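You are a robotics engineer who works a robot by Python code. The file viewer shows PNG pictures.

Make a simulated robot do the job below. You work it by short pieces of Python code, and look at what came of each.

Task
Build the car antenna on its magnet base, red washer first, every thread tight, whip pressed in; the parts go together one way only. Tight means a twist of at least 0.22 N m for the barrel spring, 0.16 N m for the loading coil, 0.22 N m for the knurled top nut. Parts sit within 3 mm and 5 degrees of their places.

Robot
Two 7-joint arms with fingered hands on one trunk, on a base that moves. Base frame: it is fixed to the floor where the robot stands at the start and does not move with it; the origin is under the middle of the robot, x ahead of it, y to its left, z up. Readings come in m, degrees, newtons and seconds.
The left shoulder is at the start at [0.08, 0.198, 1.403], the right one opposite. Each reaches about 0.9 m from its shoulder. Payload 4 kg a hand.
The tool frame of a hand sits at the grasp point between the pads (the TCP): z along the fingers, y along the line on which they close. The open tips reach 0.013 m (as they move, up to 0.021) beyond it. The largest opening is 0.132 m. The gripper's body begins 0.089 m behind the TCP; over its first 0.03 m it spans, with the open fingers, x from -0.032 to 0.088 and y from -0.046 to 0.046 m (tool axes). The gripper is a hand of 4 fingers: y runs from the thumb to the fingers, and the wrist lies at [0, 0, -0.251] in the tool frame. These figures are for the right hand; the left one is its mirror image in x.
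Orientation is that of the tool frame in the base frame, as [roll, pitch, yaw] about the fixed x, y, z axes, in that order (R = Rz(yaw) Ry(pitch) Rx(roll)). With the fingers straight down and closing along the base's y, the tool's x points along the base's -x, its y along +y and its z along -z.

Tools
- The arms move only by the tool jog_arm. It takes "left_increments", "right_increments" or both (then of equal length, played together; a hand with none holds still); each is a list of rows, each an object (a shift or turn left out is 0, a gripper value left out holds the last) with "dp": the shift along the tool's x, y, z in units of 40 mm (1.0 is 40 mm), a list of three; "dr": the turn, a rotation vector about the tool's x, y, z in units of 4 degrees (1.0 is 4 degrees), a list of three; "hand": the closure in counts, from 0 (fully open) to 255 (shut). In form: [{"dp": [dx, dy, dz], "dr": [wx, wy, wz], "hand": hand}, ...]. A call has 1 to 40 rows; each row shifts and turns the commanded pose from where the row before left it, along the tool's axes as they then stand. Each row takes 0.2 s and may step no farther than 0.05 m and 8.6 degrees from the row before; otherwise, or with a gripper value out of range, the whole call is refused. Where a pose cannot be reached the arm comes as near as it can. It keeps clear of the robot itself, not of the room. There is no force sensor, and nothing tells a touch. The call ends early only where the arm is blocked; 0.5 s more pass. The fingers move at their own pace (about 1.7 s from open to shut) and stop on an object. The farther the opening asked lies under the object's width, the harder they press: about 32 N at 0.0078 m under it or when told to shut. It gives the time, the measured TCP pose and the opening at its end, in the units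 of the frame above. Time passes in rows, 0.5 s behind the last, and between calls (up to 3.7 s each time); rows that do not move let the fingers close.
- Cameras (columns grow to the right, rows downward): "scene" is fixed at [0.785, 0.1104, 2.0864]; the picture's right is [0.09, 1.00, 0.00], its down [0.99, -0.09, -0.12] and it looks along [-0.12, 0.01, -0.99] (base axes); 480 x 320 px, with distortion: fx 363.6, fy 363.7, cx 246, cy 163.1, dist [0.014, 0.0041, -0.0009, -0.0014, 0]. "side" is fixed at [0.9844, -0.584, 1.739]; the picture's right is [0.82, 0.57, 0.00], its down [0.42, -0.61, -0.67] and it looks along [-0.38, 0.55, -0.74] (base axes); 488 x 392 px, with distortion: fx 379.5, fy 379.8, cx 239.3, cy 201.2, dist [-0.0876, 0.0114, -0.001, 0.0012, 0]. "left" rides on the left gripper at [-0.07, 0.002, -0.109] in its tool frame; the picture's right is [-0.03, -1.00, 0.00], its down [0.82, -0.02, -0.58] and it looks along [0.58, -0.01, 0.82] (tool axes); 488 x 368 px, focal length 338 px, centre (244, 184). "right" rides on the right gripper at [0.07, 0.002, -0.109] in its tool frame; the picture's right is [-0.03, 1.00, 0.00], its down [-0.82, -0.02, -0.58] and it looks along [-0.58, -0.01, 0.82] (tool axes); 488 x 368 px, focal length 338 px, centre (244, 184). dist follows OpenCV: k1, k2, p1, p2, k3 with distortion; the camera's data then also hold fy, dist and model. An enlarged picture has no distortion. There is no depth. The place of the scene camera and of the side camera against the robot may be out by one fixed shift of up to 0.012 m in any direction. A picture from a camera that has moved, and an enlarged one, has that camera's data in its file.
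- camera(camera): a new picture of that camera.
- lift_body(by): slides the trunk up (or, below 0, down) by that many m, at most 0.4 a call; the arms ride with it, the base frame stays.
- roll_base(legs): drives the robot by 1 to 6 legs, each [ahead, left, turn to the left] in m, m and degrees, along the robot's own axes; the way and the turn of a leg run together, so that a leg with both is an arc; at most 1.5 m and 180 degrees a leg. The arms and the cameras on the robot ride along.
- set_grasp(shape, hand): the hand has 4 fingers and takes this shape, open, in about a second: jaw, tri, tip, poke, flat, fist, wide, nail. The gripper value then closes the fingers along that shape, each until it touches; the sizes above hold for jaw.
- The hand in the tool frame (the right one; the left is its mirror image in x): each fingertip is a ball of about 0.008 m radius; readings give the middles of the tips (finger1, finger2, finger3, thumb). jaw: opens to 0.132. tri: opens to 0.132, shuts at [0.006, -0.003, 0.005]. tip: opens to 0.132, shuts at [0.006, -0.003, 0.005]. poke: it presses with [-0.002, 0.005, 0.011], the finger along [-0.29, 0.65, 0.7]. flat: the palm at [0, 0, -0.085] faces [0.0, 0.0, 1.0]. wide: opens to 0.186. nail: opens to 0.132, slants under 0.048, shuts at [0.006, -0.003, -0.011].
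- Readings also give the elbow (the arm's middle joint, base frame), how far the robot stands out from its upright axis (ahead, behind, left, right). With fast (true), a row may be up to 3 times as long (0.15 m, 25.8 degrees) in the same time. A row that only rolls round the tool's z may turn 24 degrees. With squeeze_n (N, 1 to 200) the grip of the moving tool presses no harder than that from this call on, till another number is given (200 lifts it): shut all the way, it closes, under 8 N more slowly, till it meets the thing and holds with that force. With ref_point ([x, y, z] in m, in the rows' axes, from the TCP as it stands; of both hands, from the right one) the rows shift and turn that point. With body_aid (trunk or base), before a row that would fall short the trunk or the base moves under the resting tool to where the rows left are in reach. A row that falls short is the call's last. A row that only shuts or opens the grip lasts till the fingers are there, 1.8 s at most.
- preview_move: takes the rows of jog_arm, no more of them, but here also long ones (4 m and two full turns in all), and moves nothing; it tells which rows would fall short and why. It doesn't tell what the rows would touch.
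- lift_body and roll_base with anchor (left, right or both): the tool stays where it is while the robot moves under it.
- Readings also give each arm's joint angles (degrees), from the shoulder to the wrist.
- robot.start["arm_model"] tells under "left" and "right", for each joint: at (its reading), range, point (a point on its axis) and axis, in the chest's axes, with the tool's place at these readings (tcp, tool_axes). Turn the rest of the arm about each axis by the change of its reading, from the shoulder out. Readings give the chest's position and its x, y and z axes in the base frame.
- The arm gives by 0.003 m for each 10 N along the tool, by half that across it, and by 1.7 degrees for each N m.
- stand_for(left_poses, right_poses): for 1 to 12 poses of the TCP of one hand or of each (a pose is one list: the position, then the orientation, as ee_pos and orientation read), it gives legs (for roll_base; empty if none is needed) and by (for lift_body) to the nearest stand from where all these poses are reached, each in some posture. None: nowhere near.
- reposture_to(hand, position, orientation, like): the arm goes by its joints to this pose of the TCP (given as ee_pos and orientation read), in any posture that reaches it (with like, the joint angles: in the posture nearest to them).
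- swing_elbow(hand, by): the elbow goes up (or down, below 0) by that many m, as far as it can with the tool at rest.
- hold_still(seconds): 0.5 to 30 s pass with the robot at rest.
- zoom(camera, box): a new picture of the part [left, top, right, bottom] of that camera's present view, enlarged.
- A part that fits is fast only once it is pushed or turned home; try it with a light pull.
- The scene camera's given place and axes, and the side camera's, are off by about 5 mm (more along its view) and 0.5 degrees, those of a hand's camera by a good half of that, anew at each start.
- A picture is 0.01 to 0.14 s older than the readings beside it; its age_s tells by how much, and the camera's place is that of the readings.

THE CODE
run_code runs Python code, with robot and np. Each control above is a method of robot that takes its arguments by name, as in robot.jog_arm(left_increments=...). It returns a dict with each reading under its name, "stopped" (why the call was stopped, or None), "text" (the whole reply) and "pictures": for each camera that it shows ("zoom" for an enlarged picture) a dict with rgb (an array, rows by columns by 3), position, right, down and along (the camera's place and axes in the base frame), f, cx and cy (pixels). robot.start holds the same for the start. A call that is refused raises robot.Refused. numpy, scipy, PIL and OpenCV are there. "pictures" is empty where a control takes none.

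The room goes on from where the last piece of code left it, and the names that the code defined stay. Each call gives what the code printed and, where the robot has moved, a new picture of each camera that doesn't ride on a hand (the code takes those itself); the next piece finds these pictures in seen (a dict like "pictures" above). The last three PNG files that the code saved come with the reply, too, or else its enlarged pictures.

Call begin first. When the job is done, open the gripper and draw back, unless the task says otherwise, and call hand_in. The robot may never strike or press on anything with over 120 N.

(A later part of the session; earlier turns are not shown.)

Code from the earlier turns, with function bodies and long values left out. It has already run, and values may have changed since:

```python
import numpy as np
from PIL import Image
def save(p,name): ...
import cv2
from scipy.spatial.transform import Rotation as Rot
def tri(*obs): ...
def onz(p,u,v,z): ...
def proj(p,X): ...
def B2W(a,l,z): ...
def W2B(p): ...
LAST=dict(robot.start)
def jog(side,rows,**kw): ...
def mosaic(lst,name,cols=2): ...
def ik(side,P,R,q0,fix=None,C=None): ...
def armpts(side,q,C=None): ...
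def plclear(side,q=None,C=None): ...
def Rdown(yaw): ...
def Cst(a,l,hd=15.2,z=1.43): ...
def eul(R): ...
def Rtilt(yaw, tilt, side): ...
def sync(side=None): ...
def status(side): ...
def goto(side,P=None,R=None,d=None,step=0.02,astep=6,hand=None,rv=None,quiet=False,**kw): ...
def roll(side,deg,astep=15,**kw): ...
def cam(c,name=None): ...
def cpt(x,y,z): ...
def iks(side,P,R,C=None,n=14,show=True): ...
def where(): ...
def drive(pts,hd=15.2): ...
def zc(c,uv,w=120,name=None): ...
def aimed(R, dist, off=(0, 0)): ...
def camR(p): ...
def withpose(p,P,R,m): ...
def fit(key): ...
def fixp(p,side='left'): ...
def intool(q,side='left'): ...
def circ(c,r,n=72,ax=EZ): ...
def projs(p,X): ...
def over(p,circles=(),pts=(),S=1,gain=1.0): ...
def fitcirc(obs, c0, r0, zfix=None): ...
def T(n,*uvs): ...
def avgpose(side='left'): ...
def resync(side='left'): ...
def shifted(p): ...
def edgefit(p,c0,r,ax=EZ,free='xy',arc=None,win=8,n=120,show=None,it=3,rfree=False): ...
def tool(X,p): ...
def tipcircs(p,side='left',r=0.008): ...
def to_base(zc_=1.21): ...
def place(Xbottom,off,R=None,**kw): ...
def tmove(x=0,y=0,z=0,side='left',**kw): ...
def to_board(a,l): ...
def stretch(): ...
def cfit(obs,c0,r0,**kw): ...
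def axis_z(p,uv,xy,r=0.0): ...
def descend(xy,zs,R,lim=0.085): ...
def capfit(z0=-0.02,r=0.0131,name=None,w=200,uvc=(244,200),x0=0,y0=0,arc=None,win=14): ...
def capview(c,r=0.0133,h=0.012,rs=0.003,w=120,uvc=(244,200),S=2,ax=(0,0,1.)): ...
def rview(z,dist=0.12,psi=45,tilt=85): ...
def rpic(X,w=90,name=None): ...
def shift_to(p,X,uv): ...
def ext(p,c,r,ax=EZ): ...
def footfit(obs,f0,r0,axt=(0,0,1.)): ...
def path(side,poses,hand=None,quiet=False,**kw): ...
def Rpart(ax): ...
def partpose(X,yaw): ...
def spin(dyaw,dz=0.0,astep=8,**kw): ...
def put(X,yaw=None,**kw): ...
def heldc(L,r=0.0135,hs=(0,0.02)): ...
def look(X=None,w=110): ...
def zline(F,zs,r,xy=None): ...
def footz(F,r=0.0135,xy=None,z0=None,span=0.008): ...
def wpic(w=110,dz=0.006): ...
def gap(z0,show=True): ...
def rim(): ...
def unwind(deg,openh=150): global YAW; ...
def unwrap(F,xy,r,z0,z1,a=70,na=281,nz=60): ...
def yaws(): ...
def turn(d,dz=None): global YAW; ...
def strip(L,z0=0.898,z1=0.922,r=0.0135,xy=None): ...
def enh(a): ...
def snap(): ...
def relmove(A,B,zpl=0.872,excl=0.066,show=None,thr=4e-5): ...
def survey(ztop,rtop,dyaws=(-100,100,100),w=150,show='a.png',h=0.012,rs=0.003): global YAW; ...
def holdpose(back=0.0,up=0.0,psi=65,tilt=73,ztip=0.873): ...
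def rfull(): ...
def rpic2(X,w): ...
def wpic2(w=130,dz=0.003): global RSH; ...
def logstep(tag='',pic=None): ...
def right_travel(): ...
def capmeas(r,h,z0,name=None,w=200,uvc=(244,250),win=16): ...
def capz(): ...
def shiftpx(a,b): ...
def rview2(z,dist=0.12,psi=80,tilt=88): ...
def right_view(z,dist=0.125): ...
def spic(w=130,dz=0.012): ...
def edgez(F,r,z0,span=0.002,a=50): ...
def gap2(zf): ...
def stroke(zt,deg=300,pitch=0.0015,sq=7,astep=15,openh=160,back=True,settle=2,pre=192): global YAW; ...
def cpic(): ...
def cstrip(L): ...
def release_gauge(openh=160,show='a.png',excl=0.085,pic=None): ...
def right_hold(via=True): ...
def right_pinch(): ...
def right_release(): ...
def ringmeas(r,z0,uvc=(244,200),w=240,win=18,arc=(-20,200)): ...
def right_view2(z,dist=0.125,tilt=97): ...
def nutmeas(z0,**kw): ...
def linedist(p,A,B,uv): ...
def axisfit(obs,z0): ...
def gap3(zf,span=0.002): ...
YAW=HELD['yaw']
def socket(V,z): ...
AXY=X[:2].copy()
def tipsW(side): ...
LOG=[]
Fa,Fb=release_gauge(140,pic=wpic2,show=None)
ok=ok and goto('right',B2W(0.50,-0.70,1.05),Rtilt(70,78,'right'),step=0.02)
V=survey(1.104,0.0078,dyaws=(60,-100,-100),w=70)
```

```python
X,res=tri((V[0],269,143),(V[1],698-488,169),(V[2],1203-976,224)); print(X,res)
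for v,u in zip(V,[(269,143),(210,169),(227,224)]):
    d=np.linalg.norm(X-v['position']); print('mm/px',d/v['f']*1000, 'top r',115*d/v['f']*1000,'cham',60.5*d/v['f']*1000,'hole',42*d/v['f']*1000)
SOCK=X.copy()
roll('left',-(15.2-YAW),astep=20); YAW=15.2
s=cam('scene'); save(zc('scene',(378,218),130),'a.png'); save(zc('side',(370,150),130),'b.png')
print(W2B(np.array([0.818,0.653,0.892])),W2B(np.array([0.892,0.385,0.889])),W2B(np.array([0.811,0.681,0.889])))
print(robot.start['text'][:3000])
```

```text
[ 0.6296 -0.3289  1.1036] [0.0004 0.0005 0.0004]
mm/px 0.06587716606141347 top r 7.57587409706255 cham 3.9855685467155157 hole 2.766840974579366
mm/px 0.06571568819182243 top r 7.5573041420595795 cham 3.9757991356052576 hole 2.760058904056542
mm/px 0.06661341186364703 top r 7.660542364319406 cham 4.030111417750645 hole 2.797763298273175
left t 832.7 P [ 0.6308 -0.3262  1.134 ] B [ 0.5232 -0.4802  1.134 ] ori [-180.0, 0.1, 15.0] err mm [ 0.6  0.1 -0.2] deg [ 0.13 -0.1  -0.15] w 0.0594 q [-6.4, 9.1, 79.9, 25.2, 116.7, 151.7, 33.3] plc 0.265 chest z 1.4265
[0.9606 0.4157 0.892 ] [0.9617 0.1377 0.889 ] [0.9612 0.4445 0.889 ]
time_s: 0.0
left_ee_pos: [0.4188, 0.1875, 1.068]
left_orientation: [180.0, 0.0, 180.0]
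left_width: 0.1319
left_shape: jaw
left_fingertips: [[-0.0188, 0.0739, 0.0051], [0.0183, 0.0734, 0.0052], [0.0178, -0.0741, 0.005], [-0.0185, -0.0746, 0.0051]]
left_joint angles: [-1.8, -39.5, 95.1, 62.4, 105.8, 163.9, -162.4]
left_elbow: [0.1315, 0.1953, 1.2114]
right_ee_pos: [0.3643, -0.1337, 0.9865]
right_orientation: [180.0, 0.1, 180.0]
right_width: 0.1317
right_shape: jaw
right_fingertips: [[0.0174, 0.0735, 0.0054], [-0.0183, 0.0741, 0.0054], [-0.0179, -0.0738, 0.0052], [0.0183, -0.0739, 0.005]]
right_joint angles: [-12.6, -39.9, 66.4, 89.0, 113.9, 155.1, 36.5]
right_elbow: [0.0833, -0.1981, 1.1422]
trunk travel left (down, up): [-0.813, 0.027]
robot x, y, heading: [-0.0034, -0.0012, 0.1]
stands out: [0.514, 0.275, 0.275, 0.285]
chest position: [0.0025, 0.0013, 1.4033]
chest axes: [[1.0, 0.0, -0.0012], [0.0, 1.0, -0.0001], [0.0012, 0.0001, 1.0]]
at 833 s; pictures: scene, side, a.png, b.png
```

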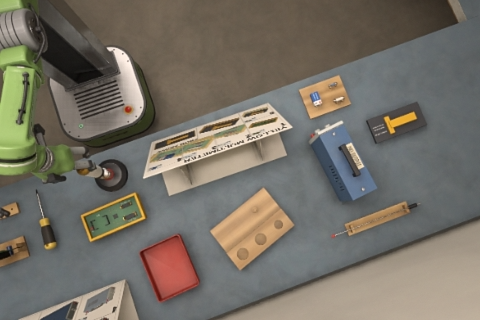

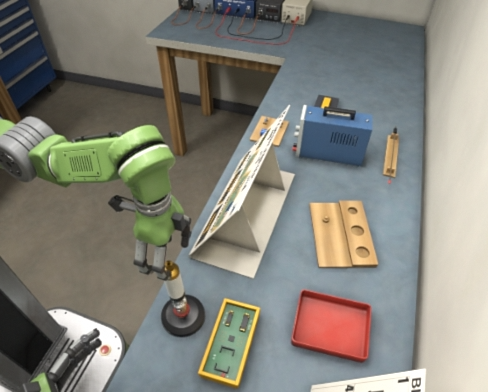

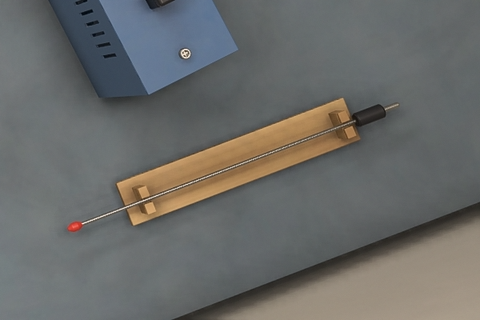

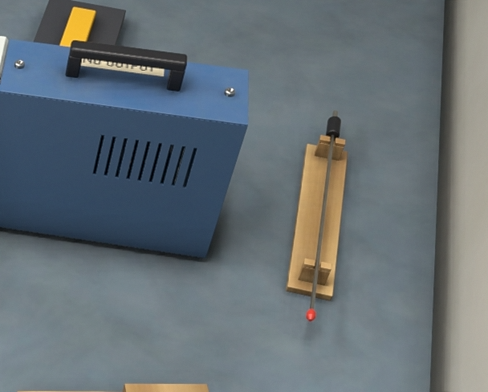

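```python
AXY=SOCK[:2].copy()
sync('right'); goto('right',B2W(0.50,-0.72,1.11),Rtilt(70,80,'right'),step=0.02)
right_travel()
resync(); goto('left',d=[0,0,0.03],step=0.02); 
qr=LAST['right_joint angles']; print(qr, LAST['stands out'])
ql=LAST['left_joint angles']
for a,l,hd,z in [(0.30,-0.03,15.2,1.43),(0.33,-0.03,15.2,1.43),(0.33,-0.03,15.2,1.38),(0.36,-0.03,15.2,1.43),(0.36,-0.03,15.2,1.39)]:
    C=Cst(a,l,hd,z)
    for tl in (0,12):
        R=Rot.from_rotvec(-np.radians(tl)*B2W(0,1,0)).as_matrix()@Rdown(105.2)
        q,e=ik('left',B2W(0.96,0.39,0.897),R,[20,10,70,25,116,150,120],C=C)
        print(a,l,z,tl,np.round(q),round(e,2),'plc L',round(plclear('left',q,C),3),'R',round(plclear('right',qr,C),3), np.round([W2B(p) for p in armpts('left',q,C)[3:6]],2).tolist())
print(np.round([W2B(p) for p in armpts('right',qr,Cst(0.33,-0.03))],2))
```

```text
right t 834.5 P [ 0.6712 -0.5654  1.1109] B [ 0.4995 -0.7216  1.1109] ori [-179.7, -79.6, 69.8] err mm [-0.1 -1.7  0.9] deg [-0.36  0.19  0.1 ] w 0.1314 q [17.8, -37.2, 76.2, 52.7, 104.4, -87.7, 30.5] plc 0.585 chest z 1.4265
[  2. -12.  47. 105.  15. -80. 118.] 5.60425802981939e-14
right t 836.9 P [ 0.7939 -0.6899  1.2747] B [ 0.5852 -0.8739  1.2747] ori [-179.2, -71.9, 3.9] err mm [0. 0. 0.] deg [0. 0. 0.] w 0.1314 q [2.2, -38.3, 89.6, 75.9, 8.8, -65.3, 115.5] plc 0.594 chest z 1.4076
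left t 838.9 P [ 0.6315 -0.3264  1.1638] B [ 0.5238 -0.4806  1.1638] ori [-180.0, 0.1, 15.0] err mm [0.4 0.5 1.7] deg [-0.08 -0.04  0.07] w 0.0594 q [-6.4, 11.6, 86.0, 16.8, 116.4, 152.1, 32.9] plc 0.287 chest z 1.4294
[2.2, -41.4, 89.7, 74.5, 6.7, -60.0, 114.6] [0.666, 0.275, 0.275, 0.337]
0.3 -0.03 1.43 0 [ 21.  65. -12.  19. 157.  81. 136.] 2.92 plc L 0.251 R 0.154 [[0.67, 0.28, 1.29], [0.74, 0.31, 1.22], [0.93, 0.38, 1.16]]
0.3 -0.03 1.43 12 [ 23.  52.   1.  22. 164.  76. 134.] 0.0 plc L 0.228 R 0.154 [[0.64, 0.28, 1.25], [0.72, 0.31, 1.19], [0.91, 0.39, 1.14]]
0.33 -0.03 1.43 0 [ 22.  64. -12.  19. 156.  83. 134.] 0.9 plc L 0.254 R 0.138 [[0.69, 0.28, 1.28], [0.77, 0.31, 1.22], [0.95, 0.39, 1.15]]
0.33 -0.03 1.43 12 [ 24.  34.  16.  33. 160.  86. 130.] 0.0 plc L 0.195 R 0.138 [[0.63, 0.27, 1.21], [0.72, 0.31, 1.17], [0.91, 0.39, 1.14]]
0.33 -0.03 1.38 0 [ 22.  58.  13.   2. 155.  87. 133.] 0.0 plc L 0.223 R 0.096 [[0.7, 0.28, 1.27], [0.78, 0.32, 1.21], [0.96, 0.39, 1.15]]
0.33 -0.03 1.38 12 [ 24.  29.  48.   3. 162.  82. 131.] 0.0 plc L 0.189 R 0.096 [[0.64, 0.27, 1.23], [0.72, 0.31, 1.18], [0.91, 0.39, 1.14]]
0.36 -0.03 1.43 0 [ 23.  47.  20.   2. 156.  83. 133.] 0.0 plc L 0.236 R 0.126 [[0.71, 0.28, 1.29], [0.78, 0.31, 1.22], [0.96, 0.39, 1.15]]
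0.36 -0.03 1.43 12 [ 25.  25.  19.  45. 157.  94. 126.] 0.0 plc L 0.174 R 0.126 [[0.63, 0.26, 1.18], [0.72, 0.3, 1.15], [0.91, 0.39, 1.14]]
0.36 -0.03 1.39 0 [ 23.  39.  36.   2. 153.  92. 129.] 0.0 plc L 0.196 R 0.089 [[0.69, 0.28, 1.25], [0.77, 0.31, 1.19], [0.96, 0.39, 1.15]]
0.36 -0.03 1.39 12 [ 25.  17.  45.  27. 157.  93. 126.] 0.0 plc L 0.166 R 0.089 [[0.63, 0.26, 1.18], [0.72, 0.3, 1.15], [0.91, 0.39, 1.14]]
[[ 0.41 -0.23  1.53]
 [ 0.41 -0.23  1.43]
 [ 0.3  -0.22  1.3 ]
 [ 0.45 -0.23  1.22]
 [ 0.55 -0.23  1.24]
 [ 0.72 -0.24  1.35]
 [ 0.79 -0.25  1.33]]
at 839 s; pictures: scene, side
```

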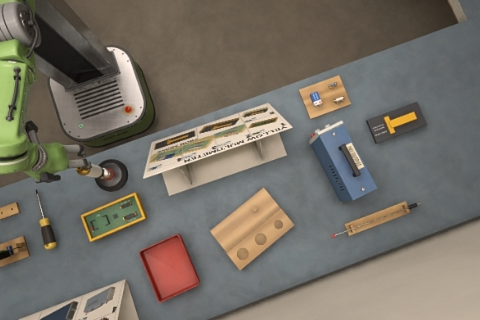

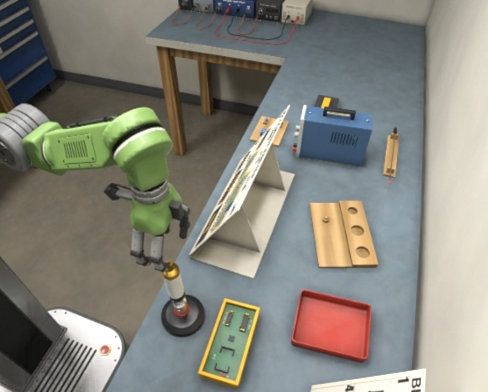

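```python
resync()
ok=goto('left',cpt(0.59,0.14,1.20),step=0.02,quiet=True)
ok=ok and goto('left',cpt(0.62,0.17,1.25),step=0.02)
print(plclear('left'),plclear('right'))
if ok: ok=drive([(-0.03,-0.04)])
status('left'); status('right')
s=cam('scene'); save(zc('scene',(220,80),260),'a.png'); save(zc('side',(130,150),300),'b.png')
```

```text
left t 840.9 P [ 0.6779 -0.2877  1.2487] B [ 0.5788 -0.4554  1.2487] ori [-180.0, 0.4, 15.0] err mm [-0.5 -1.  -1.3] deg [-0.11  0.2   0.06] w 0.0594 q [-3.0, 41.1, 71.4, 4.3, 109.8, 159.6, 22.9] plc 0.339 chest z 1.4267
0.3385961970888758 0.5945088944876374
at [-0.03  -0.043 15.028] [-0.02, -0.051, 15.1] t 845.1
left t 845.1 P [0.5352 0.2755 1.249 ] B [0.5887 0.1255 1.249 ] ori [180.0, 0.1, 15.1] err mm [0. 0. 0.] deg [0. 0. 0.] w 0.0594 q [-3.0, 40.8, 71.7, 4.4, 109.8, 159.5, 23.0] plc 0.315 chest z 1.426
right t 845.1 P [ 0.6529 -0.1273  1.2756] B [ 0.5967 -0.294   1.2756] ori [-179.7, -71.9, 4.8] err mm [0. 0. 0.] deg [0. 0. 0.] w 0.1314 q [2.2, -41.4, 90.2, 74.5, 7.0, -60.5, 114.6] plc 0.282 chest z 1.426
at 845 s; pictures: scene, side, a.png, b.png
```

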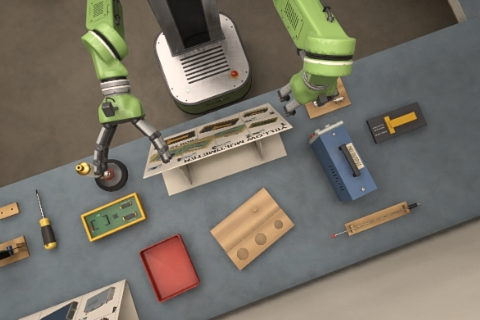

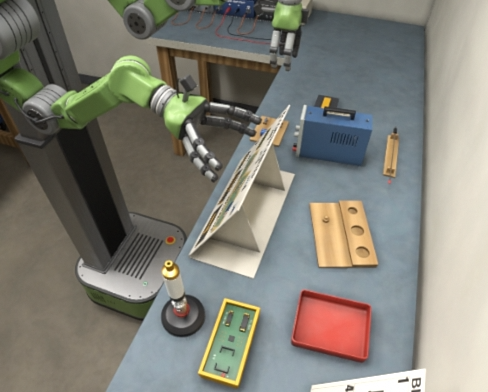

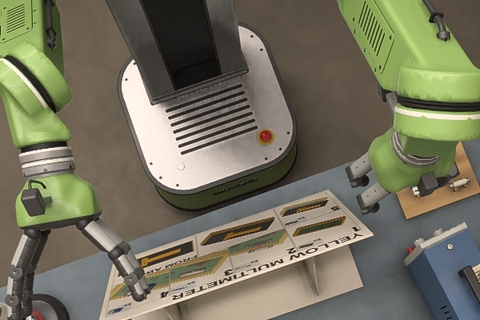

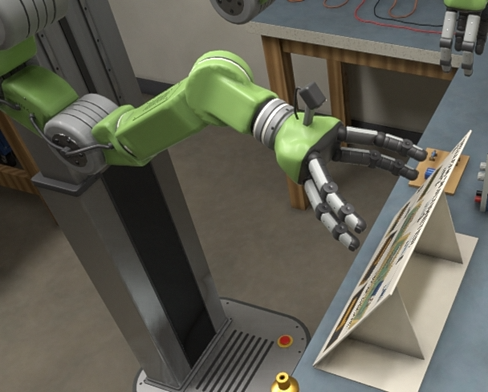

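```python
A=zc('scene',(220,80),260); Bp=zc('side',(130,150),300)
for nm,o in {'col R foot':((A,152,104),(Bp,178,388)),'col L foot':((A,248,72),(Bp,226,331)),'button':((A,265,135),(Bp,285,341))}.items():
    X,res=tri(*o); print(nm,W2B(X).round(3),res)
print(where())
for uv in [(296,130),(245,187),(120,90)]:
    print(W2B(onz(A,*uv,0.3)).round(3))
# blue box top and handle
A=zc('scene',(345,165),130); Bp=zc('side',(340,130),130); mosaic([A['rgb'],Bp['rgb']],'a.png')
```

```text
col R foot [-0.067 -0.189  0.294] [0.0041 0.0041]
col L foot [-0.118  0.107  0.169] [0.0008 0.0008]
button [0.122 0.08  0.261] [0.004 0.004]
(np.float64(-0.03039272505694347), np.float64(-0.042829689044085295), np.float64(15.028483536441275))
[0.148 0.161 0.3  ]
[ 0.252 -0.026  0.3  ]
[-0.129 -0.258  0.3  ]
at 845 s; pictures: a.png
```

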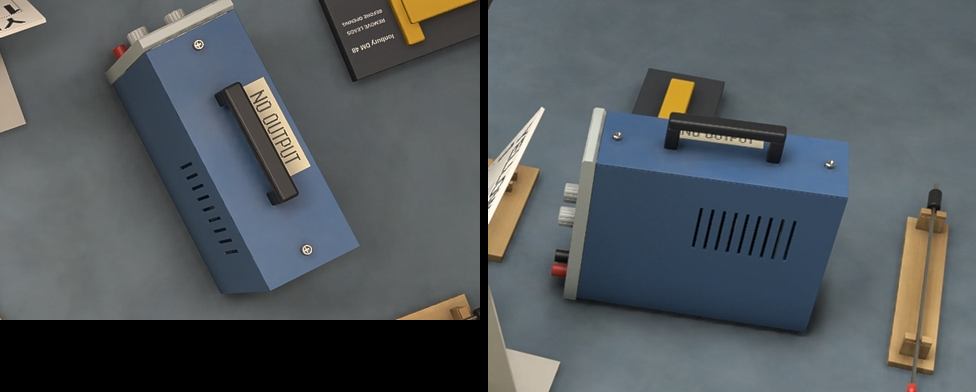

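```python
for nm,o in {'screw near':((A,198,44),(Bp,617-488,135)),'screw far':((A,307,249),(Bp,829-488,164)),'far right corner':((A,270,290),(Bp,846-488,197)),'far left corner':((A,359,245),(Bp,848-488,143)),'handle':((A,290,196),(Bp,779-488,126))}.items():
    X,res=tri(*o); print(nm,W2B(X).round(3),res)
ok=drive([(0.20,-0.04)]); print(plclear('left'),plclear('right'))
save(zc('side',(200,150),330),'b.png')
```

```text
screw near [0.672 0.218 1.027] [0.0019 0.0019]
screw far [0.853 0.238 1.027] [0.0027 0.0027]
far right corner [0.873 0.199 1.025] [0.0031 0.0031]
far left corner [0.865 0.279 1.024] [0.0023 0.0023]
handle [0.807 0.231 1.059] [0.0049 0.0049]
at [ 0.202 -0.042 15.023] [0.1999, 0.0147, 15.1] t 847.8
0.28171011791239947 0.20623225499566786
at 848 s; pictures: scene, side, b.png
```

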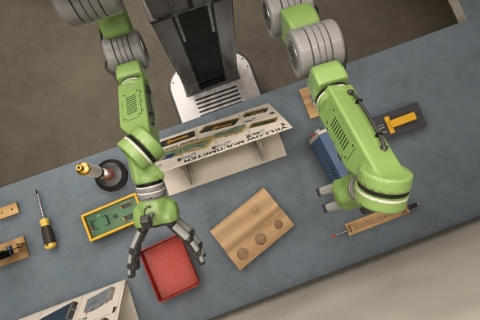

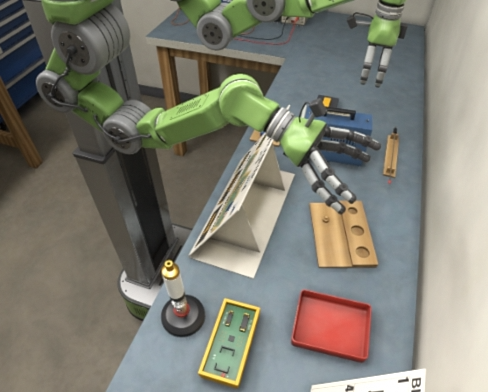

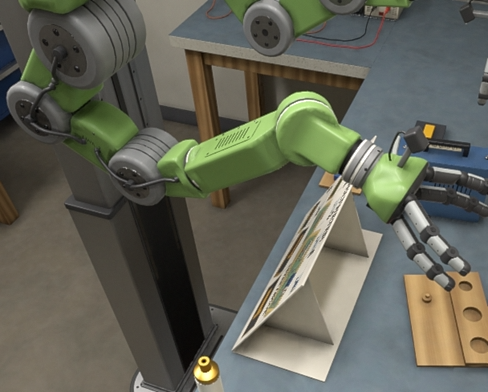

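```python
ok=drive([(0.35,-0.035)]); print(plclear('left'),plclear('right'),LAST['stands out'])
resync()
ok=ok and goto('left',B2W(0.94,0.24,1.20),Rdown(60),step=0.02,astep=8)
ok=ok and goto('left',B2W(0.955,0.38,1.10),Rdown(105.2),step=0.02,astep=8)
YAW=105.2
print(plclear('left'),plclear('right'),LAST['stands out'],W2B(np.array(LAST['left_elbow'])))
save(cam('left'),'a.png')
```

```text
at [ 0.355 -0.033 15.023] [0.3443, 0.0556, 15.2] t 849.2
0.20286156877403874 0.12583634466200208 [0.684, 0.275, 0.275, 0.336]
left t 851.2 P [0.8427 0.4775 1.2015] B [0.9384 0.2398 1.2015] ori [-179.9, -0.2, 60.0] err mm [-1.5 -0.6  1.5] deg [ 0.22 -0.01  0.  ] w 0.0594 q [8.7, 23.8, 77.2, 17.1, 107.2, 162.2, 53.5] plc 0.209 chest z 1.4272
left t 854.1 P [0.8208 0.6167 1.1009] B [0.9538 0.3799 1.1009] ori [179.7, 0.0, 105.2] err mm [-1.2 -0.4  0.9] deg [ 0.08 -0.29  0.  ] w 0.0594 q [22.6, 33.8, 42.5, 33.4, 125.8, 140.5, 103.3] plc 0.217 chest z 1.4285
0.21659894115485964 0.1279830704405569 [0.675, 0.275, 0.471, 0.335] [0.6711 0.2673 1.2835]
at 854 s; pictures: scene, side, a.png
```

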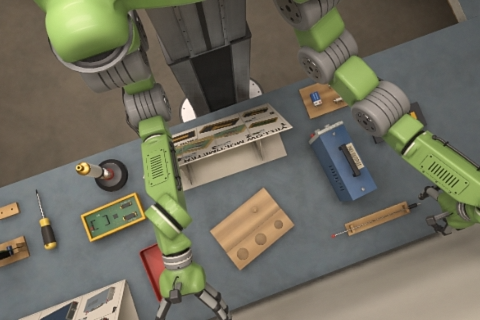

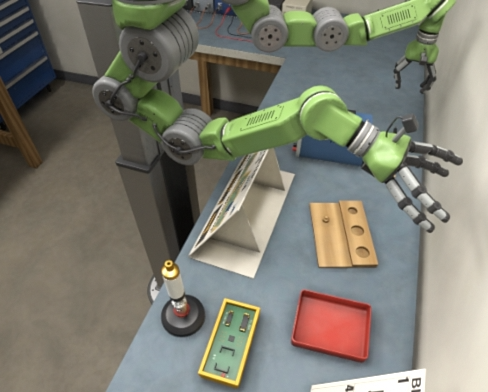

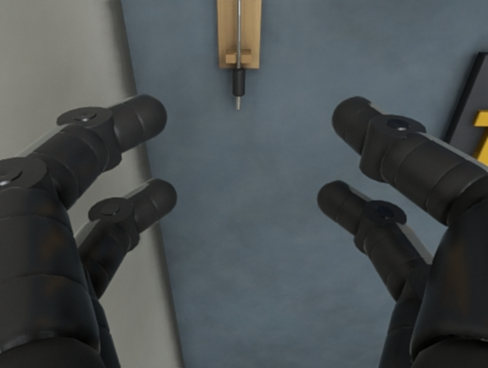

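```python
def boxclear():
    p=np.array([W2B(x) for x in armpts('left',LAST['left_joint angles'])]); best=9
    for i in range(2,len(p)-1):
        for t in np.linspace(0,1,11):
            x=p[i]*(1-t)+p[i+1]*t
            d=np.maximum(0,np.maximum(np.array([0.64,0.17,0.8])-x,x-np.array([0.875,0.285,1.06]))); best=min(best,np.linalg.norm(d))
    return round(best,3)
FER=B2W(0.9606,0.4157,0.892)
V=[]
goto('left',B2W(0.957,0.375,1.02),step=0.02,quiet=True); print(boxclear())
for (a,l,z,y) in [(0.957,0.37,0.96,105.2),(0.955,0.40,0.95,60),(0.955,0.40,0.95,150)]:
    goto('left',B2W(a,l,z),Rdown(y),step=0.02,astep=10); YAW=y; print(boxclear(),plclear('left'),plclear('right'))
    V.append(fixp(zc('left',proj(fixp(cam('left')),B2W(0.9606,0.41,0.892)),150)))
mosaic([v['rgb'] for v in V],'a.png',cols=3)
```

```text
0.17
left t 857.7 P [0.8249 0.6091 0.962 ] B [0.9557 0.3715 0.962 ] ori [179.7, -0.1, 105.2] err mm [-1.6  1.1  2. ] deg [ 0.18 -0.26 -0.  ] w 0.0594 q [21.7, 35.6, 20.1, 38.6, 142.0, 115.1, 120.3] plc 0.194 chest z 1.4285
0.138 0.1940173826321089 0.12805199353394825
Traceback (most recent call last):
  File "code143", line 12, in <module>
    goto('left',B2W(a,l,z),Rdown(y),step=0.02,astep=10); YAW=y; print(boxclear(),plclear('left'),plclear('right'))
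    ~~~~^^^^^^^^^^^^^^^^^^^^^^^^^^^^^^^^^^^^^^^^^^^^^^^
  File "code12", line 24, in goto
    r=jog(side,rows[i:i+40],**kw)
  File "code8", line 12, in jog
    return upd(robot.jog_arm(**{side+'_increments':rows},**kw))
               ~~~~~~~~~~~~~^^^^^^^^^^^^^^^^^^^^^^^^^^^^^^^^^^
Refused: row 1 steps farther than a row can; nothing moved
at 858 s; pictures: scene, side, 1559_zoom.png
```

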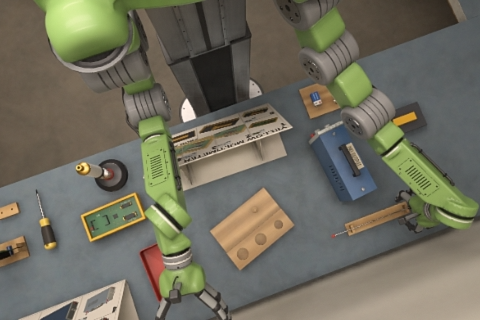

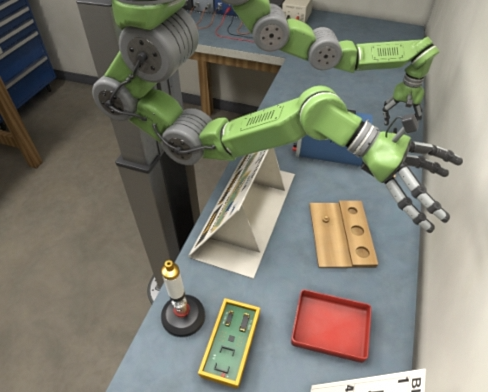

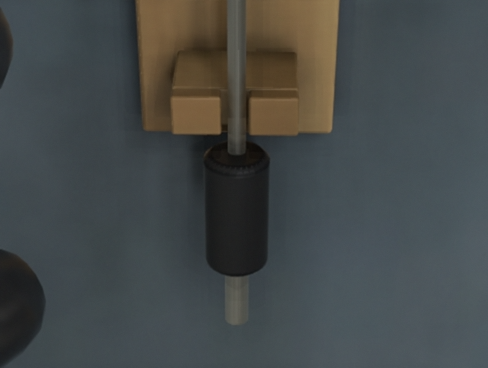

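```python
for (a,l,z,y) in [(0.958,0.415,0.96,60),(0.952,0.41,0.96,150)]:
    goto('left',B2W(a,l,z),Rdown(y),step=0.02,astep=8); YAW=y; print(boxclear(),plclear('left'),plclear('right'))
    V.append(fixp(zc('left',proj(fixp(cam('left')),B2W(0.9606,0.41,0.892)),150)))
mosaic([cv2.resize(np.clip(v['rgb']*1.4,0,255).astype(np.uint8),None,fx=1.5,fy=1.5,interpolation=cv2.INTER_CUBIC) for v in V],'a.png',cols=2)
```

```text
left t 859.6 P [0.8137 0.6526 0.9618] B [0.9563 0.4164 0.9618] ori [180.0, 0.1, 60.1] err mm [-2.   0.9  1.8] deg [-0.09  0.05  0.1 ] w 0.0594 q [25.8, 43.5, 16.8, 28.7, 145.6, 108.0, 74.7] plc 0.224 chest z 1.4285
0.162 0.22418994741327886 0.127950992001135
left t 862.5 P [0.81   0.6466 0.9624] B [0.9512 0.4116 0.9624] ori [179.8, 0.2, 150.0] err mm [-1.2  1.3  2.4] deg [ 0.07 -0.27  0.  ] w 0.0594 q [25.6, 41.8, 11.3, 40.3, 142.8, 113.7, 162.0] plc 0.212 chest z 1.4285
0.145 0.21179070950205256 0.12809397593451843
at 862 s; pictures: scene, side, a.png
```

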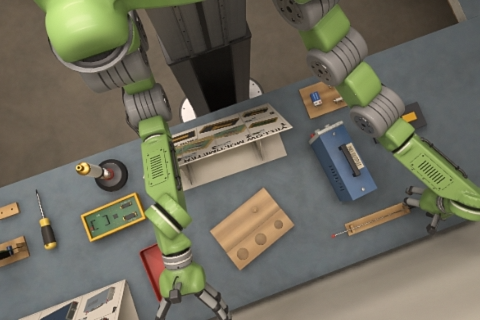

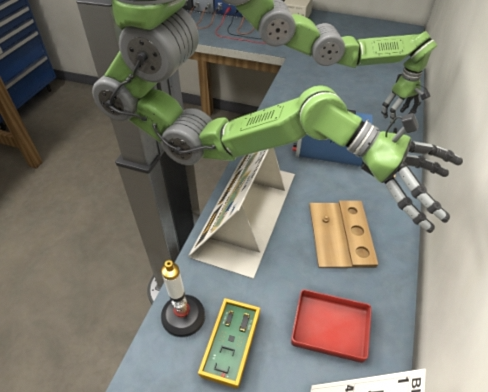

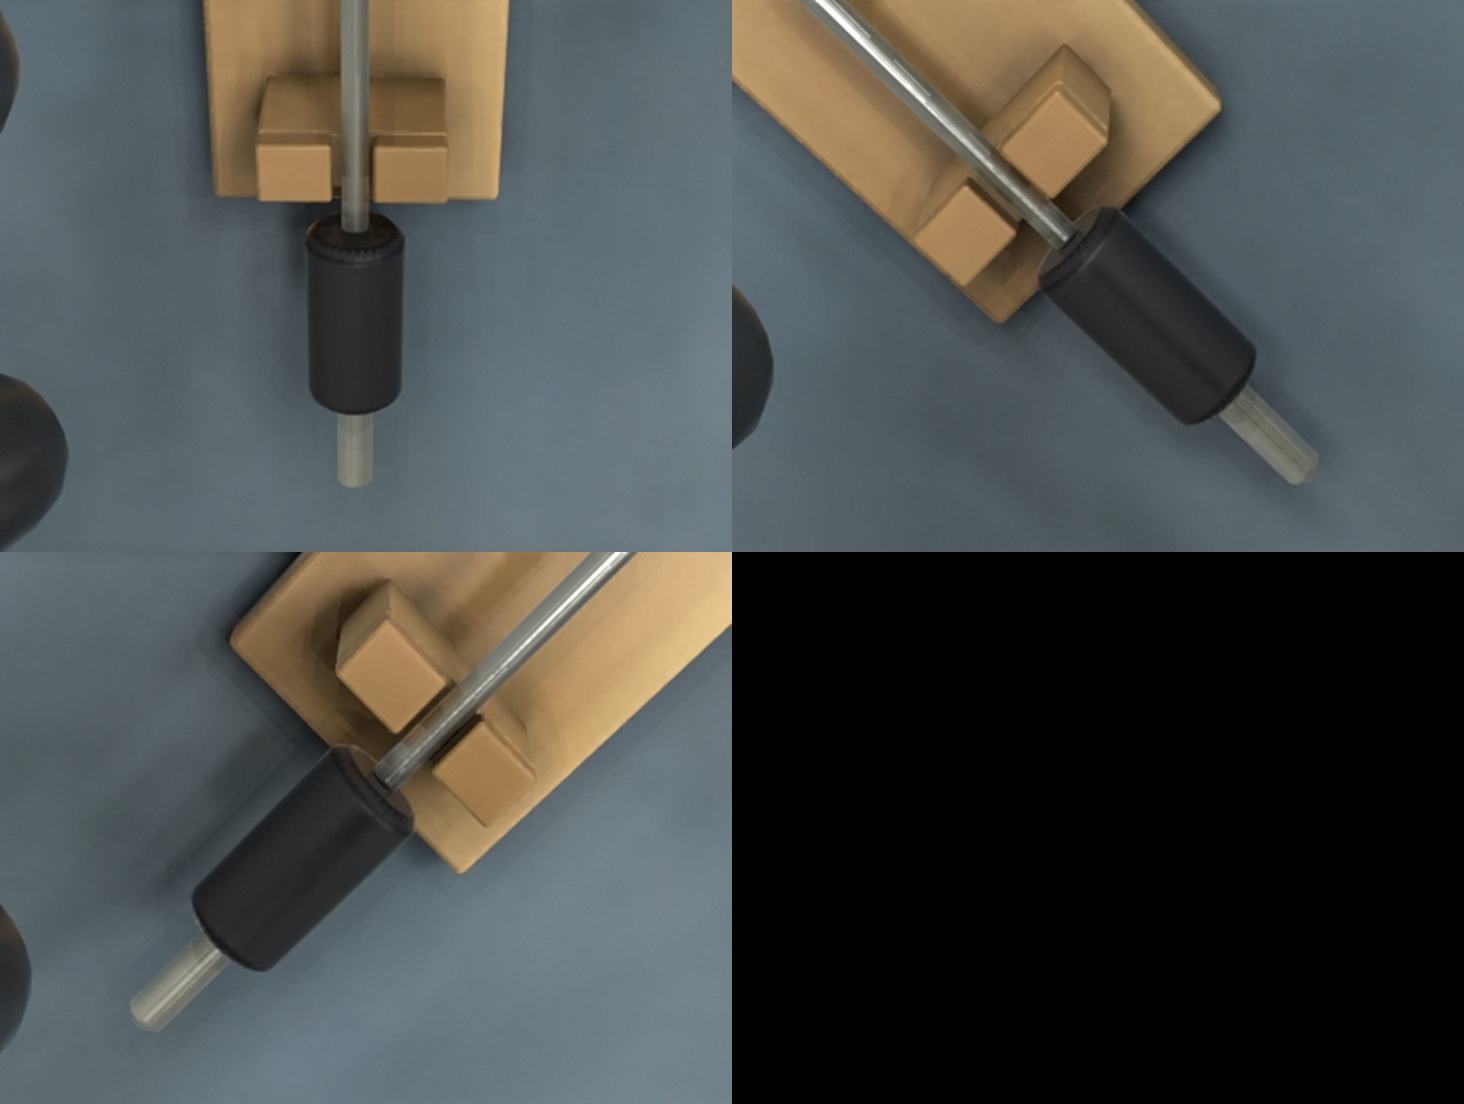

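```python
def m(i,u,v): 
    u-= (732 if i==1 else 0); v-=(552 if i==2 else 0); return (V[i],(u+.5)/1.5-.5,(v+.5)/1.5-.5)
pts={'pin end':[m(0,354.5,481),m(1,1306,472),m(2,141,1020)],
 'rod root':[m(0,355,227),m(1,1069,240),m(2,384,781)],
 'post far+a':[m(0,259,201),m(1,962,285),m(2,338,671)],
 'post near+a':[m(0,257,146),m(1,915,238),m(2,387,613)],
 'post far-a':[m(0,446,202),m(1,1106,141),m(2,486,825)],
 'post near-a':[m(0,446,147),m(1,1058,92),m(2,535,776)],
 'plate corner+a':[m(0,214,195),m(1,1001,323),m(2,231,641)],
 'plate corner-a':[m(0,497,198),m(1,1220,103),m(2,461,871)]}
PT={}
for k,o in pts.items():
    X,res=tri(*o); PT[k]=X; print(k,(W2B(X)*1000).round(1),res)
z=PT['rod root'][2]
for i,u,v in [(0,354,2),(1,815,2),(2,625,553)]:
    print('rod',(W2B(onz(*m(i,u,v),z))*1000).round(1))
for nm,u,v in [('fer L',307,245),('fer R',404,245),('fer L2',309,392),('fer R2',401,392),('pinL',337,450),('pinR',372,450),('rodL',341,100),('rodR',368,100)]:
    print(nm,(W2B(onz(*m(0,u,v),z))*1000).round(1))
for nm,i,u,v in [('f',1,1256,355),('f',1,1187,423),('f',2,192,899),('f',2,265,969)]:
    print(nm,(W2B(onz(*m(i,u,v),z))*1000).round(1))
```

```text
pin end [961.5 447.9 886. ] [0.0004 0.0005 0.0002]
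rod root [961.8 406.4 885.5] [0.0004 0.0003 0.0001]
post far+a [974.  401.3 888. ] [0.0005 0.0005 0.0001]
post near+a [974.2 393.9 886.9] [0.0006 0.0005 0.0004]
post far-a [950.5 401.1 887.4] [0.0004 0.0004 0.0001]
post near-a [950.7 393.8 886.8] [0.0004 0.0003 0.0001]
plate corner+a [981.9 412.5 866.2] [0.0007 0.0005 0.0002]
plate corner-a [942.3 411.8 866.2] [0.0005 0.0006 0.0002]
rod [962.7 375.9 885.5]
rod [962.7 369.6 885.5]
rod [961.3 371.9 885.5]
fer L [968.4 409.4 885.5]
fer R [955.8 409.  885.5]
fer L2 [968.3 433.  885.5]
fer R2 [955.5 432.6 885.5]
pinL [964.3 443.  885.5]
pinR [959.3 442.8 885.5]
rodL [964.1 388.6 885.5]
rodR [960.8 388.6 885.5]
f [955.4 431.6 885.5]
f [967.4 432.5 885.5]
f [967.3 432.3 885.5]
f [955.4 432.5 885.5]
at 862 s; pictures: none, as the robot has not moved
```

```python
goto('left',B2W(0.9618,0.398,0.95),Rdown(105.4),step=0.02,astep=8,hand=180); YAW=105.4
goto('left',B2W(0.9618,0.398,0.907),step=0.01); print(boxclear(),plclear('left'),plclear('right'))
p=fixp(zc('left',(244,195),240))
ax=B2W(0,1,0)
cs=[(B2W(0.9618,0.4076,0.8857),0.00635,ax),(B2W(0.9618,0.4328,0.8857),0.00635,ax),(B2W(0.9616,0.447,0.8857),0.0025,ax)]
Image.fromarray(over(p,cs,[PT[k] for k in PT],2,1.4)).save('a.png')
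print(np.round([W2B(x)*1000 for x in tipsW('left')],1))
```

```text
left t 864.1 P [0.8222 0.6352 0.9521] B [0.96   0.3974 0.9521] ori [-179.9, 0.2, 105.4] err mm [-1.6 -1.1  2.1] deg [-0.22  0.04 -0.  ] w 0.0389 q [24.0, 43.8, 11.1, 34.9, 144.9, 109.1, 121.4] plc 0.214 chest z 1.4285
left t 865.5 P [0.8222 0.635  0.9074] B [0.9599 0.3972 0.9074] ori [-179.9, 0.1, 105.8] err mm [-1.6 -1.3  0.4] deg [-0.12  0.07  0.4 ] w 0.0391 q [24.0, 51.1, 0.9, 28.2, 150.9, 96.1, 127.6] plc 0.226 chest z 1.4285
0.136 0.2259312933927104 0.12777102074035218
[[987.4 379.6 901.7]
 [986.7 415.6 902.6]
 [933.2 415.5 902.7]
 [933.8 377.6 902.8]]
at 866 s; pictures: scene, side, a.png
```

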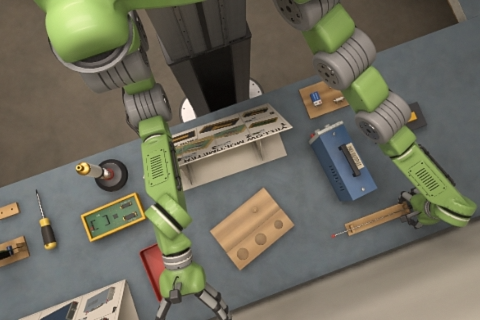

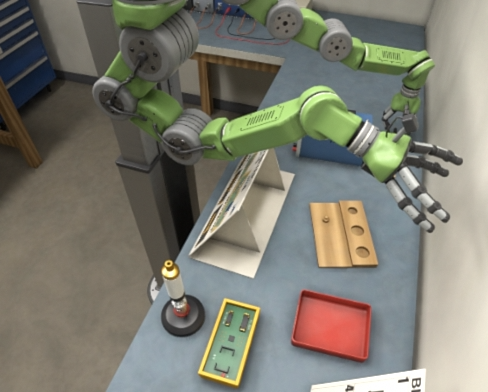

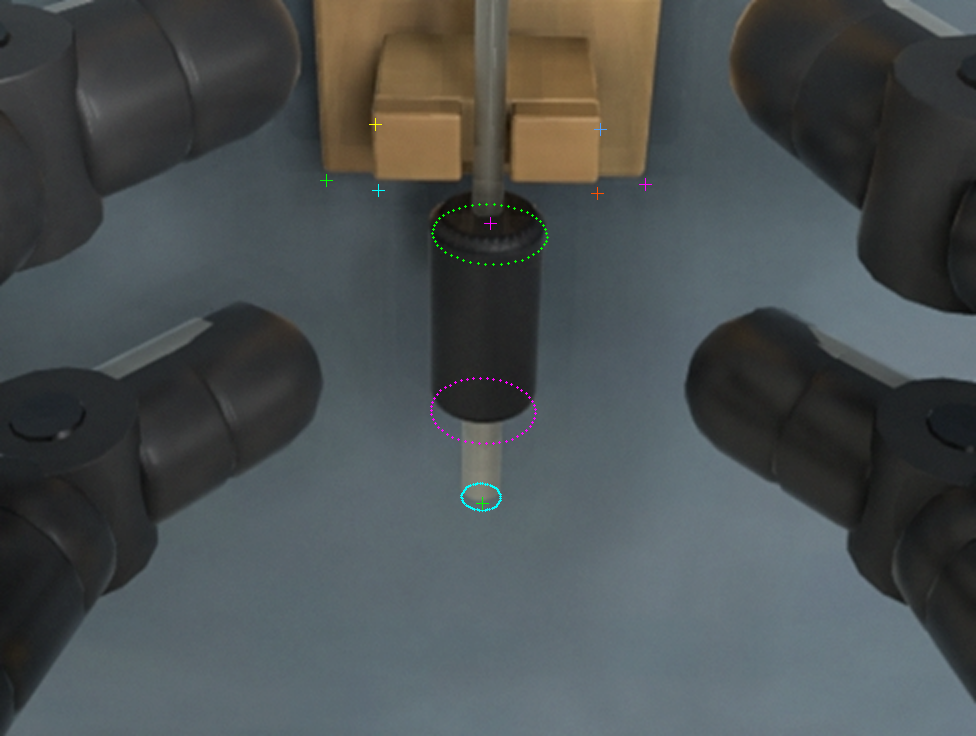

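```python
goto('left',B2W(0.9636,0.3988,0.8903),step=0.005); 
jog('left',[{'hand':212}]); jog('left',[{}]); status('left')
p=fixp(zc('left',(244,185),240))
Image.fromarray(over(p,cs,[PT[k] for k in PT]+list(tipsW('left')),2,1.4)).save('a.png')
print(np.round([W2B(x)*1000 for x in tipsW('left')],1))
save(zc('side',proj(seen['side'],B2W(0.97,0.40,0.90)),70),'b.png')
```

```text
left t 866.6 P [0.8233 0.638  0.8915] B [0.9618 0.3998 0.8915] ori [-180.0, 0.0, 105.8] err mm [-2.   0.5  1.2] deg [-0.   0.   0.4] w 0.0391 q [24.0, 63.3, -11.0, 18.9, 155.8, 84.1, 132.3] plc 0.254 chest z 1.4272
left t 868.1 P [0.8233 0.6382 0.8915] B [0.9618 0.4    0.8915] ori [179.9, 0.0, 105.6] err mm [-2.   0.7  1.2] deg [ 0.03 -0.1   0.2 ] w 0.0225 q [24.0, 63.1, -10.9, 19.0, 155.7, 84.2, 132.3] plc 0.254 chest z 1.4272
[[980.7 382.3 886.3]
 [979.8 418.7 886.4]
 [942.3 417.7 886.8]
 [943.1 380.9 886.4]]
at 868 s; pictures: scene, side, a.png, b.png
```

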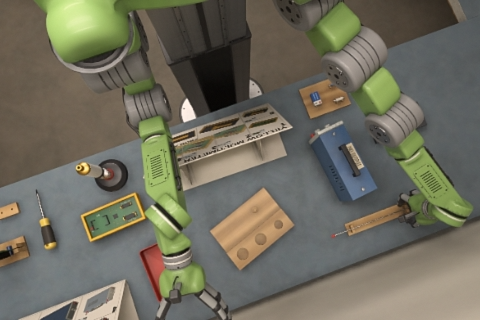

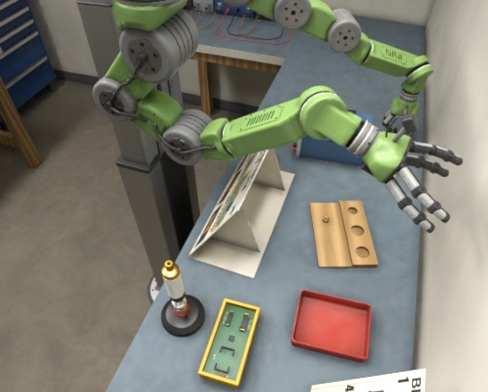

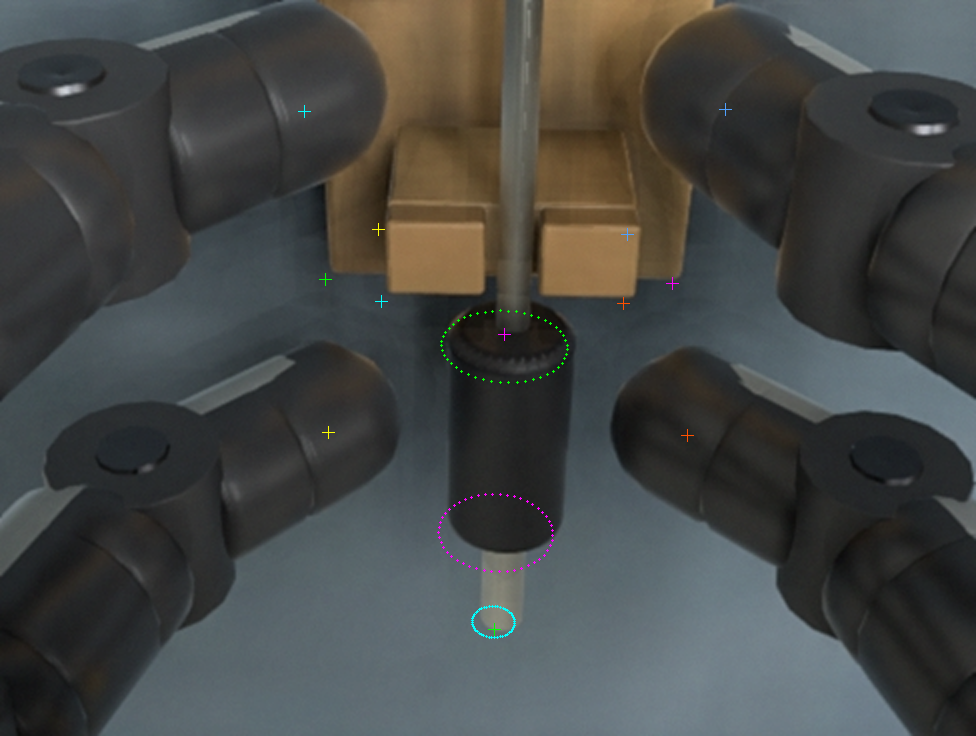

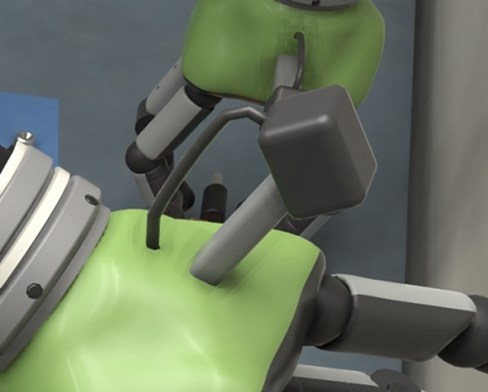

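```python
goto('left',d=B2W(-0.0003,-0.0015,-0.0012),step=0.005)
jog('left',[{'hand':228}],squeeze_n=22); jog('left',[{'hand':255}]+[{}]*4,squeeze_n=22); status('left'); print(LAST['left_fingertips'])
p0=fixp(zc('left',(244,185),240))
Image.fromarray(over(p0,[],list(tipsW('left')),2,1.4)).save('a.png')
```

```text
left t 868.8 P [0.8253 0.6365 0.8892] B [0.9633 0.3978 0.8892] ori [-179.9, 0.0, 105.7] err mm [-0.1  0.5  0.1] deg [-0.03  0.1   0.3 ] w 0.0226 q [23.9, 63.3, -10.8, 18.8, 155.6, 84.6, 132.3] plc 0.252 chest z 1.4249
left t 872.2 P [0.8251 0.6364 0.8892] B [0.9631 0.3978 0.8892] ori [-179.9, 0.1, 105.7] err mm [-0.3  0.4  0.1] deg [-0.12  0.07  0.3 ] w 0.0007 q [23.9, 63.3, -10.8, 18.9, 155.6, 84.6, 132.3] plc 0.252 chest z 1.4249
[[-0.0182, 0.0043, 0.0028], [0.0172, 0.0038, 0.0019], [0.0179, -0.0041, 0.003], [-0.019, -0.0047, 0.0039]]
at 872 s; pictures: scene, side, a.png
```

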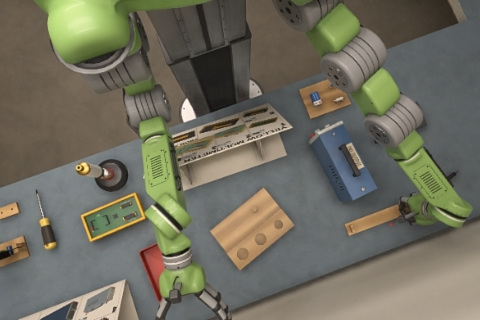

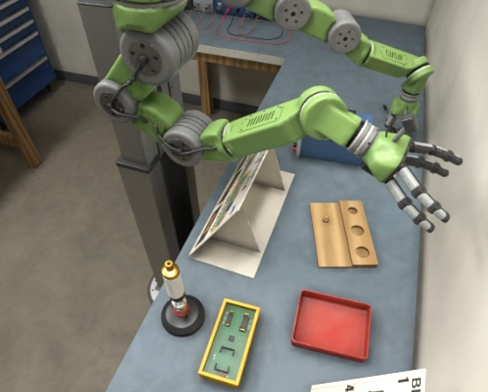

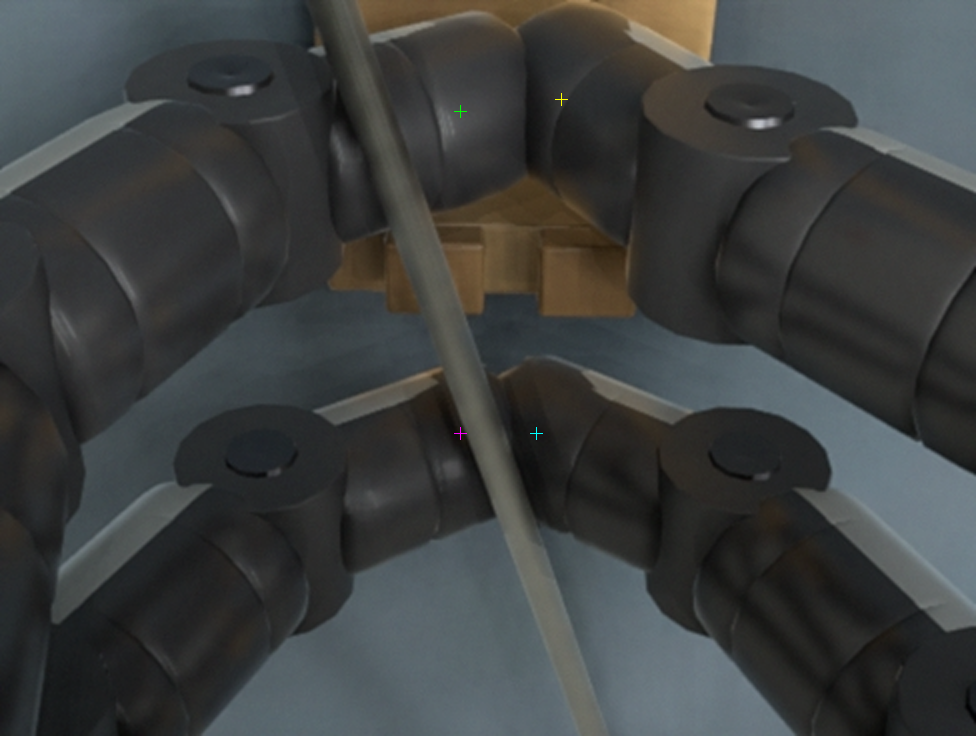

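```python
save(cam('left'),'a.png')
save(zc('scene',(425,205),110),'b.png'); save(zc('side',(400,120),110),'c.png')
```

```text
at 872 s; pictures: a.png, b.png, c.png
```

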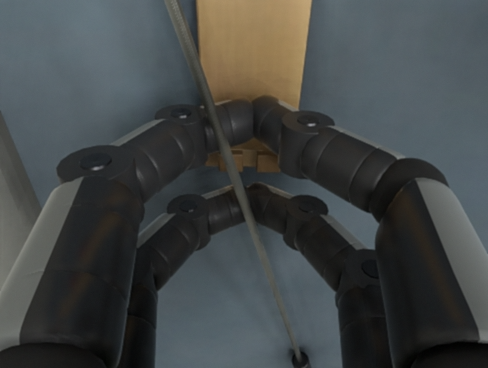

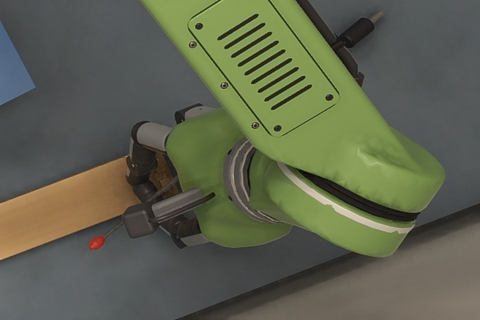

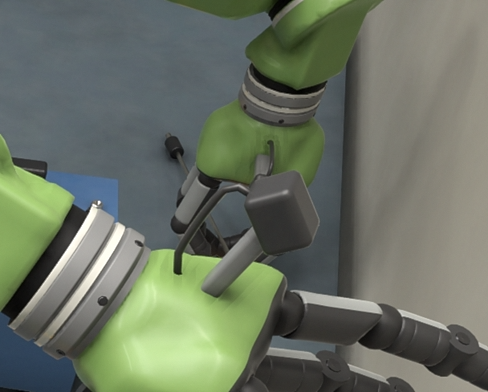

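```python
A=zc('scene',(425,205),110); Bp=zc('side',(400,120),110)
L=fixp(cam('left'))
X,res=tri((A,355,32),(Bp,175,147)); print('ferrule fixed cams',W2B(X+np.array([-0.009,0.003,-0.004])).round(4),res)
print('ferrule left cam',W2B(onz(L,299,360,0.8675)).round(4))
X,res=tri((A,97,243),(L,172,0)); print(W2B(X),res)
for z in (0.89,0.90,0.91,0.92): print(z,'tip',W2B(onz(A,97,243,z)+np.array([-0.009,0.003,0])).round(4),'rod top of pic',W2B(onz(L,172,0,z)).round(4),'rod mid',W2B(onz(L,243,200,z)).round(4))
z1=fixp(zc('left',(215,95),190)); z2=fixp(zc('left',(275,295),190)); mosaic([np.clip(z1['rgb']*1.4,0,255).astype(np.uint8),np.clip(z2['rgb']*1.4,0,255).astype(np.uint8)],'a.png')
```

```text
ferrule fixed cams [0.9157 0.5846 0.8725] [0.0015 0.0015]
ferrule left cam [0.917  0.581  0.8675]
[1.0078 0.3507 0.8166] [0.0077 0.0077]
0.89 tip [0.9945 0.3305 0.89  ] rod top of pic [0.9866 0.3412 0.89  ] rod mid [0.9643 0.4124 0.89  ]
0.9 tip [0.9927 0.3269 0.9   ] rod top of pic [0.9848 0.34   0.9   ] rod mid [0.9645 0.4046 0.9   ]
0.91 tip [0.9909 0.3234 0.91  ] rod top of pic [0.983  0.3387 0.91  ] rod mid [0.9647 0.3967 0.91  ]
0.92 tip [0.9891 0.3198 0.92  ] rod top of pic [0.9811 0.3375 0.92  ] rod mid [0.965  0.3889 0.92  ]
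at 872 s; pictures: a.png
```

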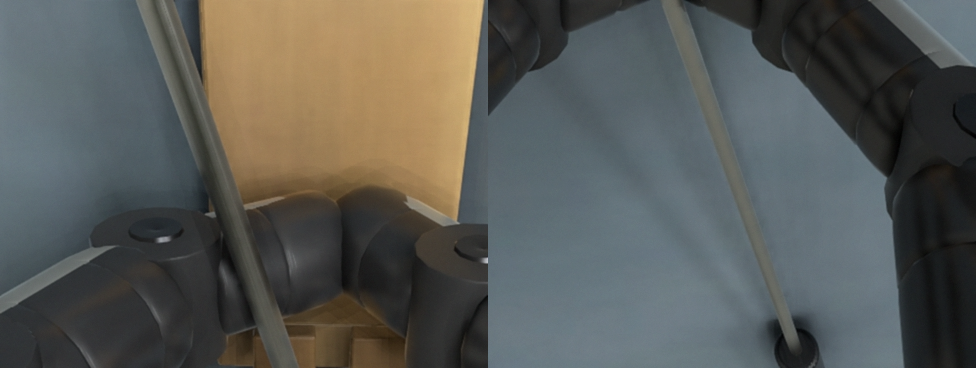

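```python
goto('left',d=B2W(-0.007,0,-0.0085),step=0.002)
ims=[fixp(zc('left',(244,170),260))]
print(np.round([W2B(x)*1000 for x in tipsW('left')],1))
for h in (246,238,230):
    jog('left',[{'hand':h}]); ims.append(fixp(zc('left',(244,170),260))); print(h,LAST['left_width'],LAST['left_fingertips'])
mosaic([np.clip(i['rgb']*1.4,0,255).astype(np.uint8) for i in ims],'a.png')
```

```text
left t 874.5 P [0.8167 0.6344 0.882 ] B [0.9545 0.3981 0.882 ] ori [-179.8, -0.1, 105.5] err mm [-2.   0.3  1.4] deg [0.04 0.22 0.1 ] w 0.0007 q [24.1, 55.8, -7.5, 27.3, 153.4, 90.0, 129.9] plc 0.229 chest z 1.4252
[[958.8 379.9 879.2]
 [958.2 415.3 880.1]
 [950.3 416.  879. ]
 [949.8 379.1 878.1]]
246 0.0054 [[-0.0187, 0.0091, 0.0051], [0.0176, 0.0104, 0.0049], [0.0178, -0.0099, 0.0049], [-0.0189, -0.01, 0.0055]]
238 0.0106 [[-0.0181, 0.012, 0.0055], [0.0183, 0.0121, 0.0051], [0.0178, -0.0123, 0.0053], [-0.019, -0.0128, 0.0056]]
230 0.0144 [[-0.0179, 0.0138, 0.0048], [0.0178, 0.0136, 0.0055], [0.0183, -0.0141, 0.0047], [-0.0189, -0.0149, 0.005]]
at 876 s; pictures: scene, side, a.png
```

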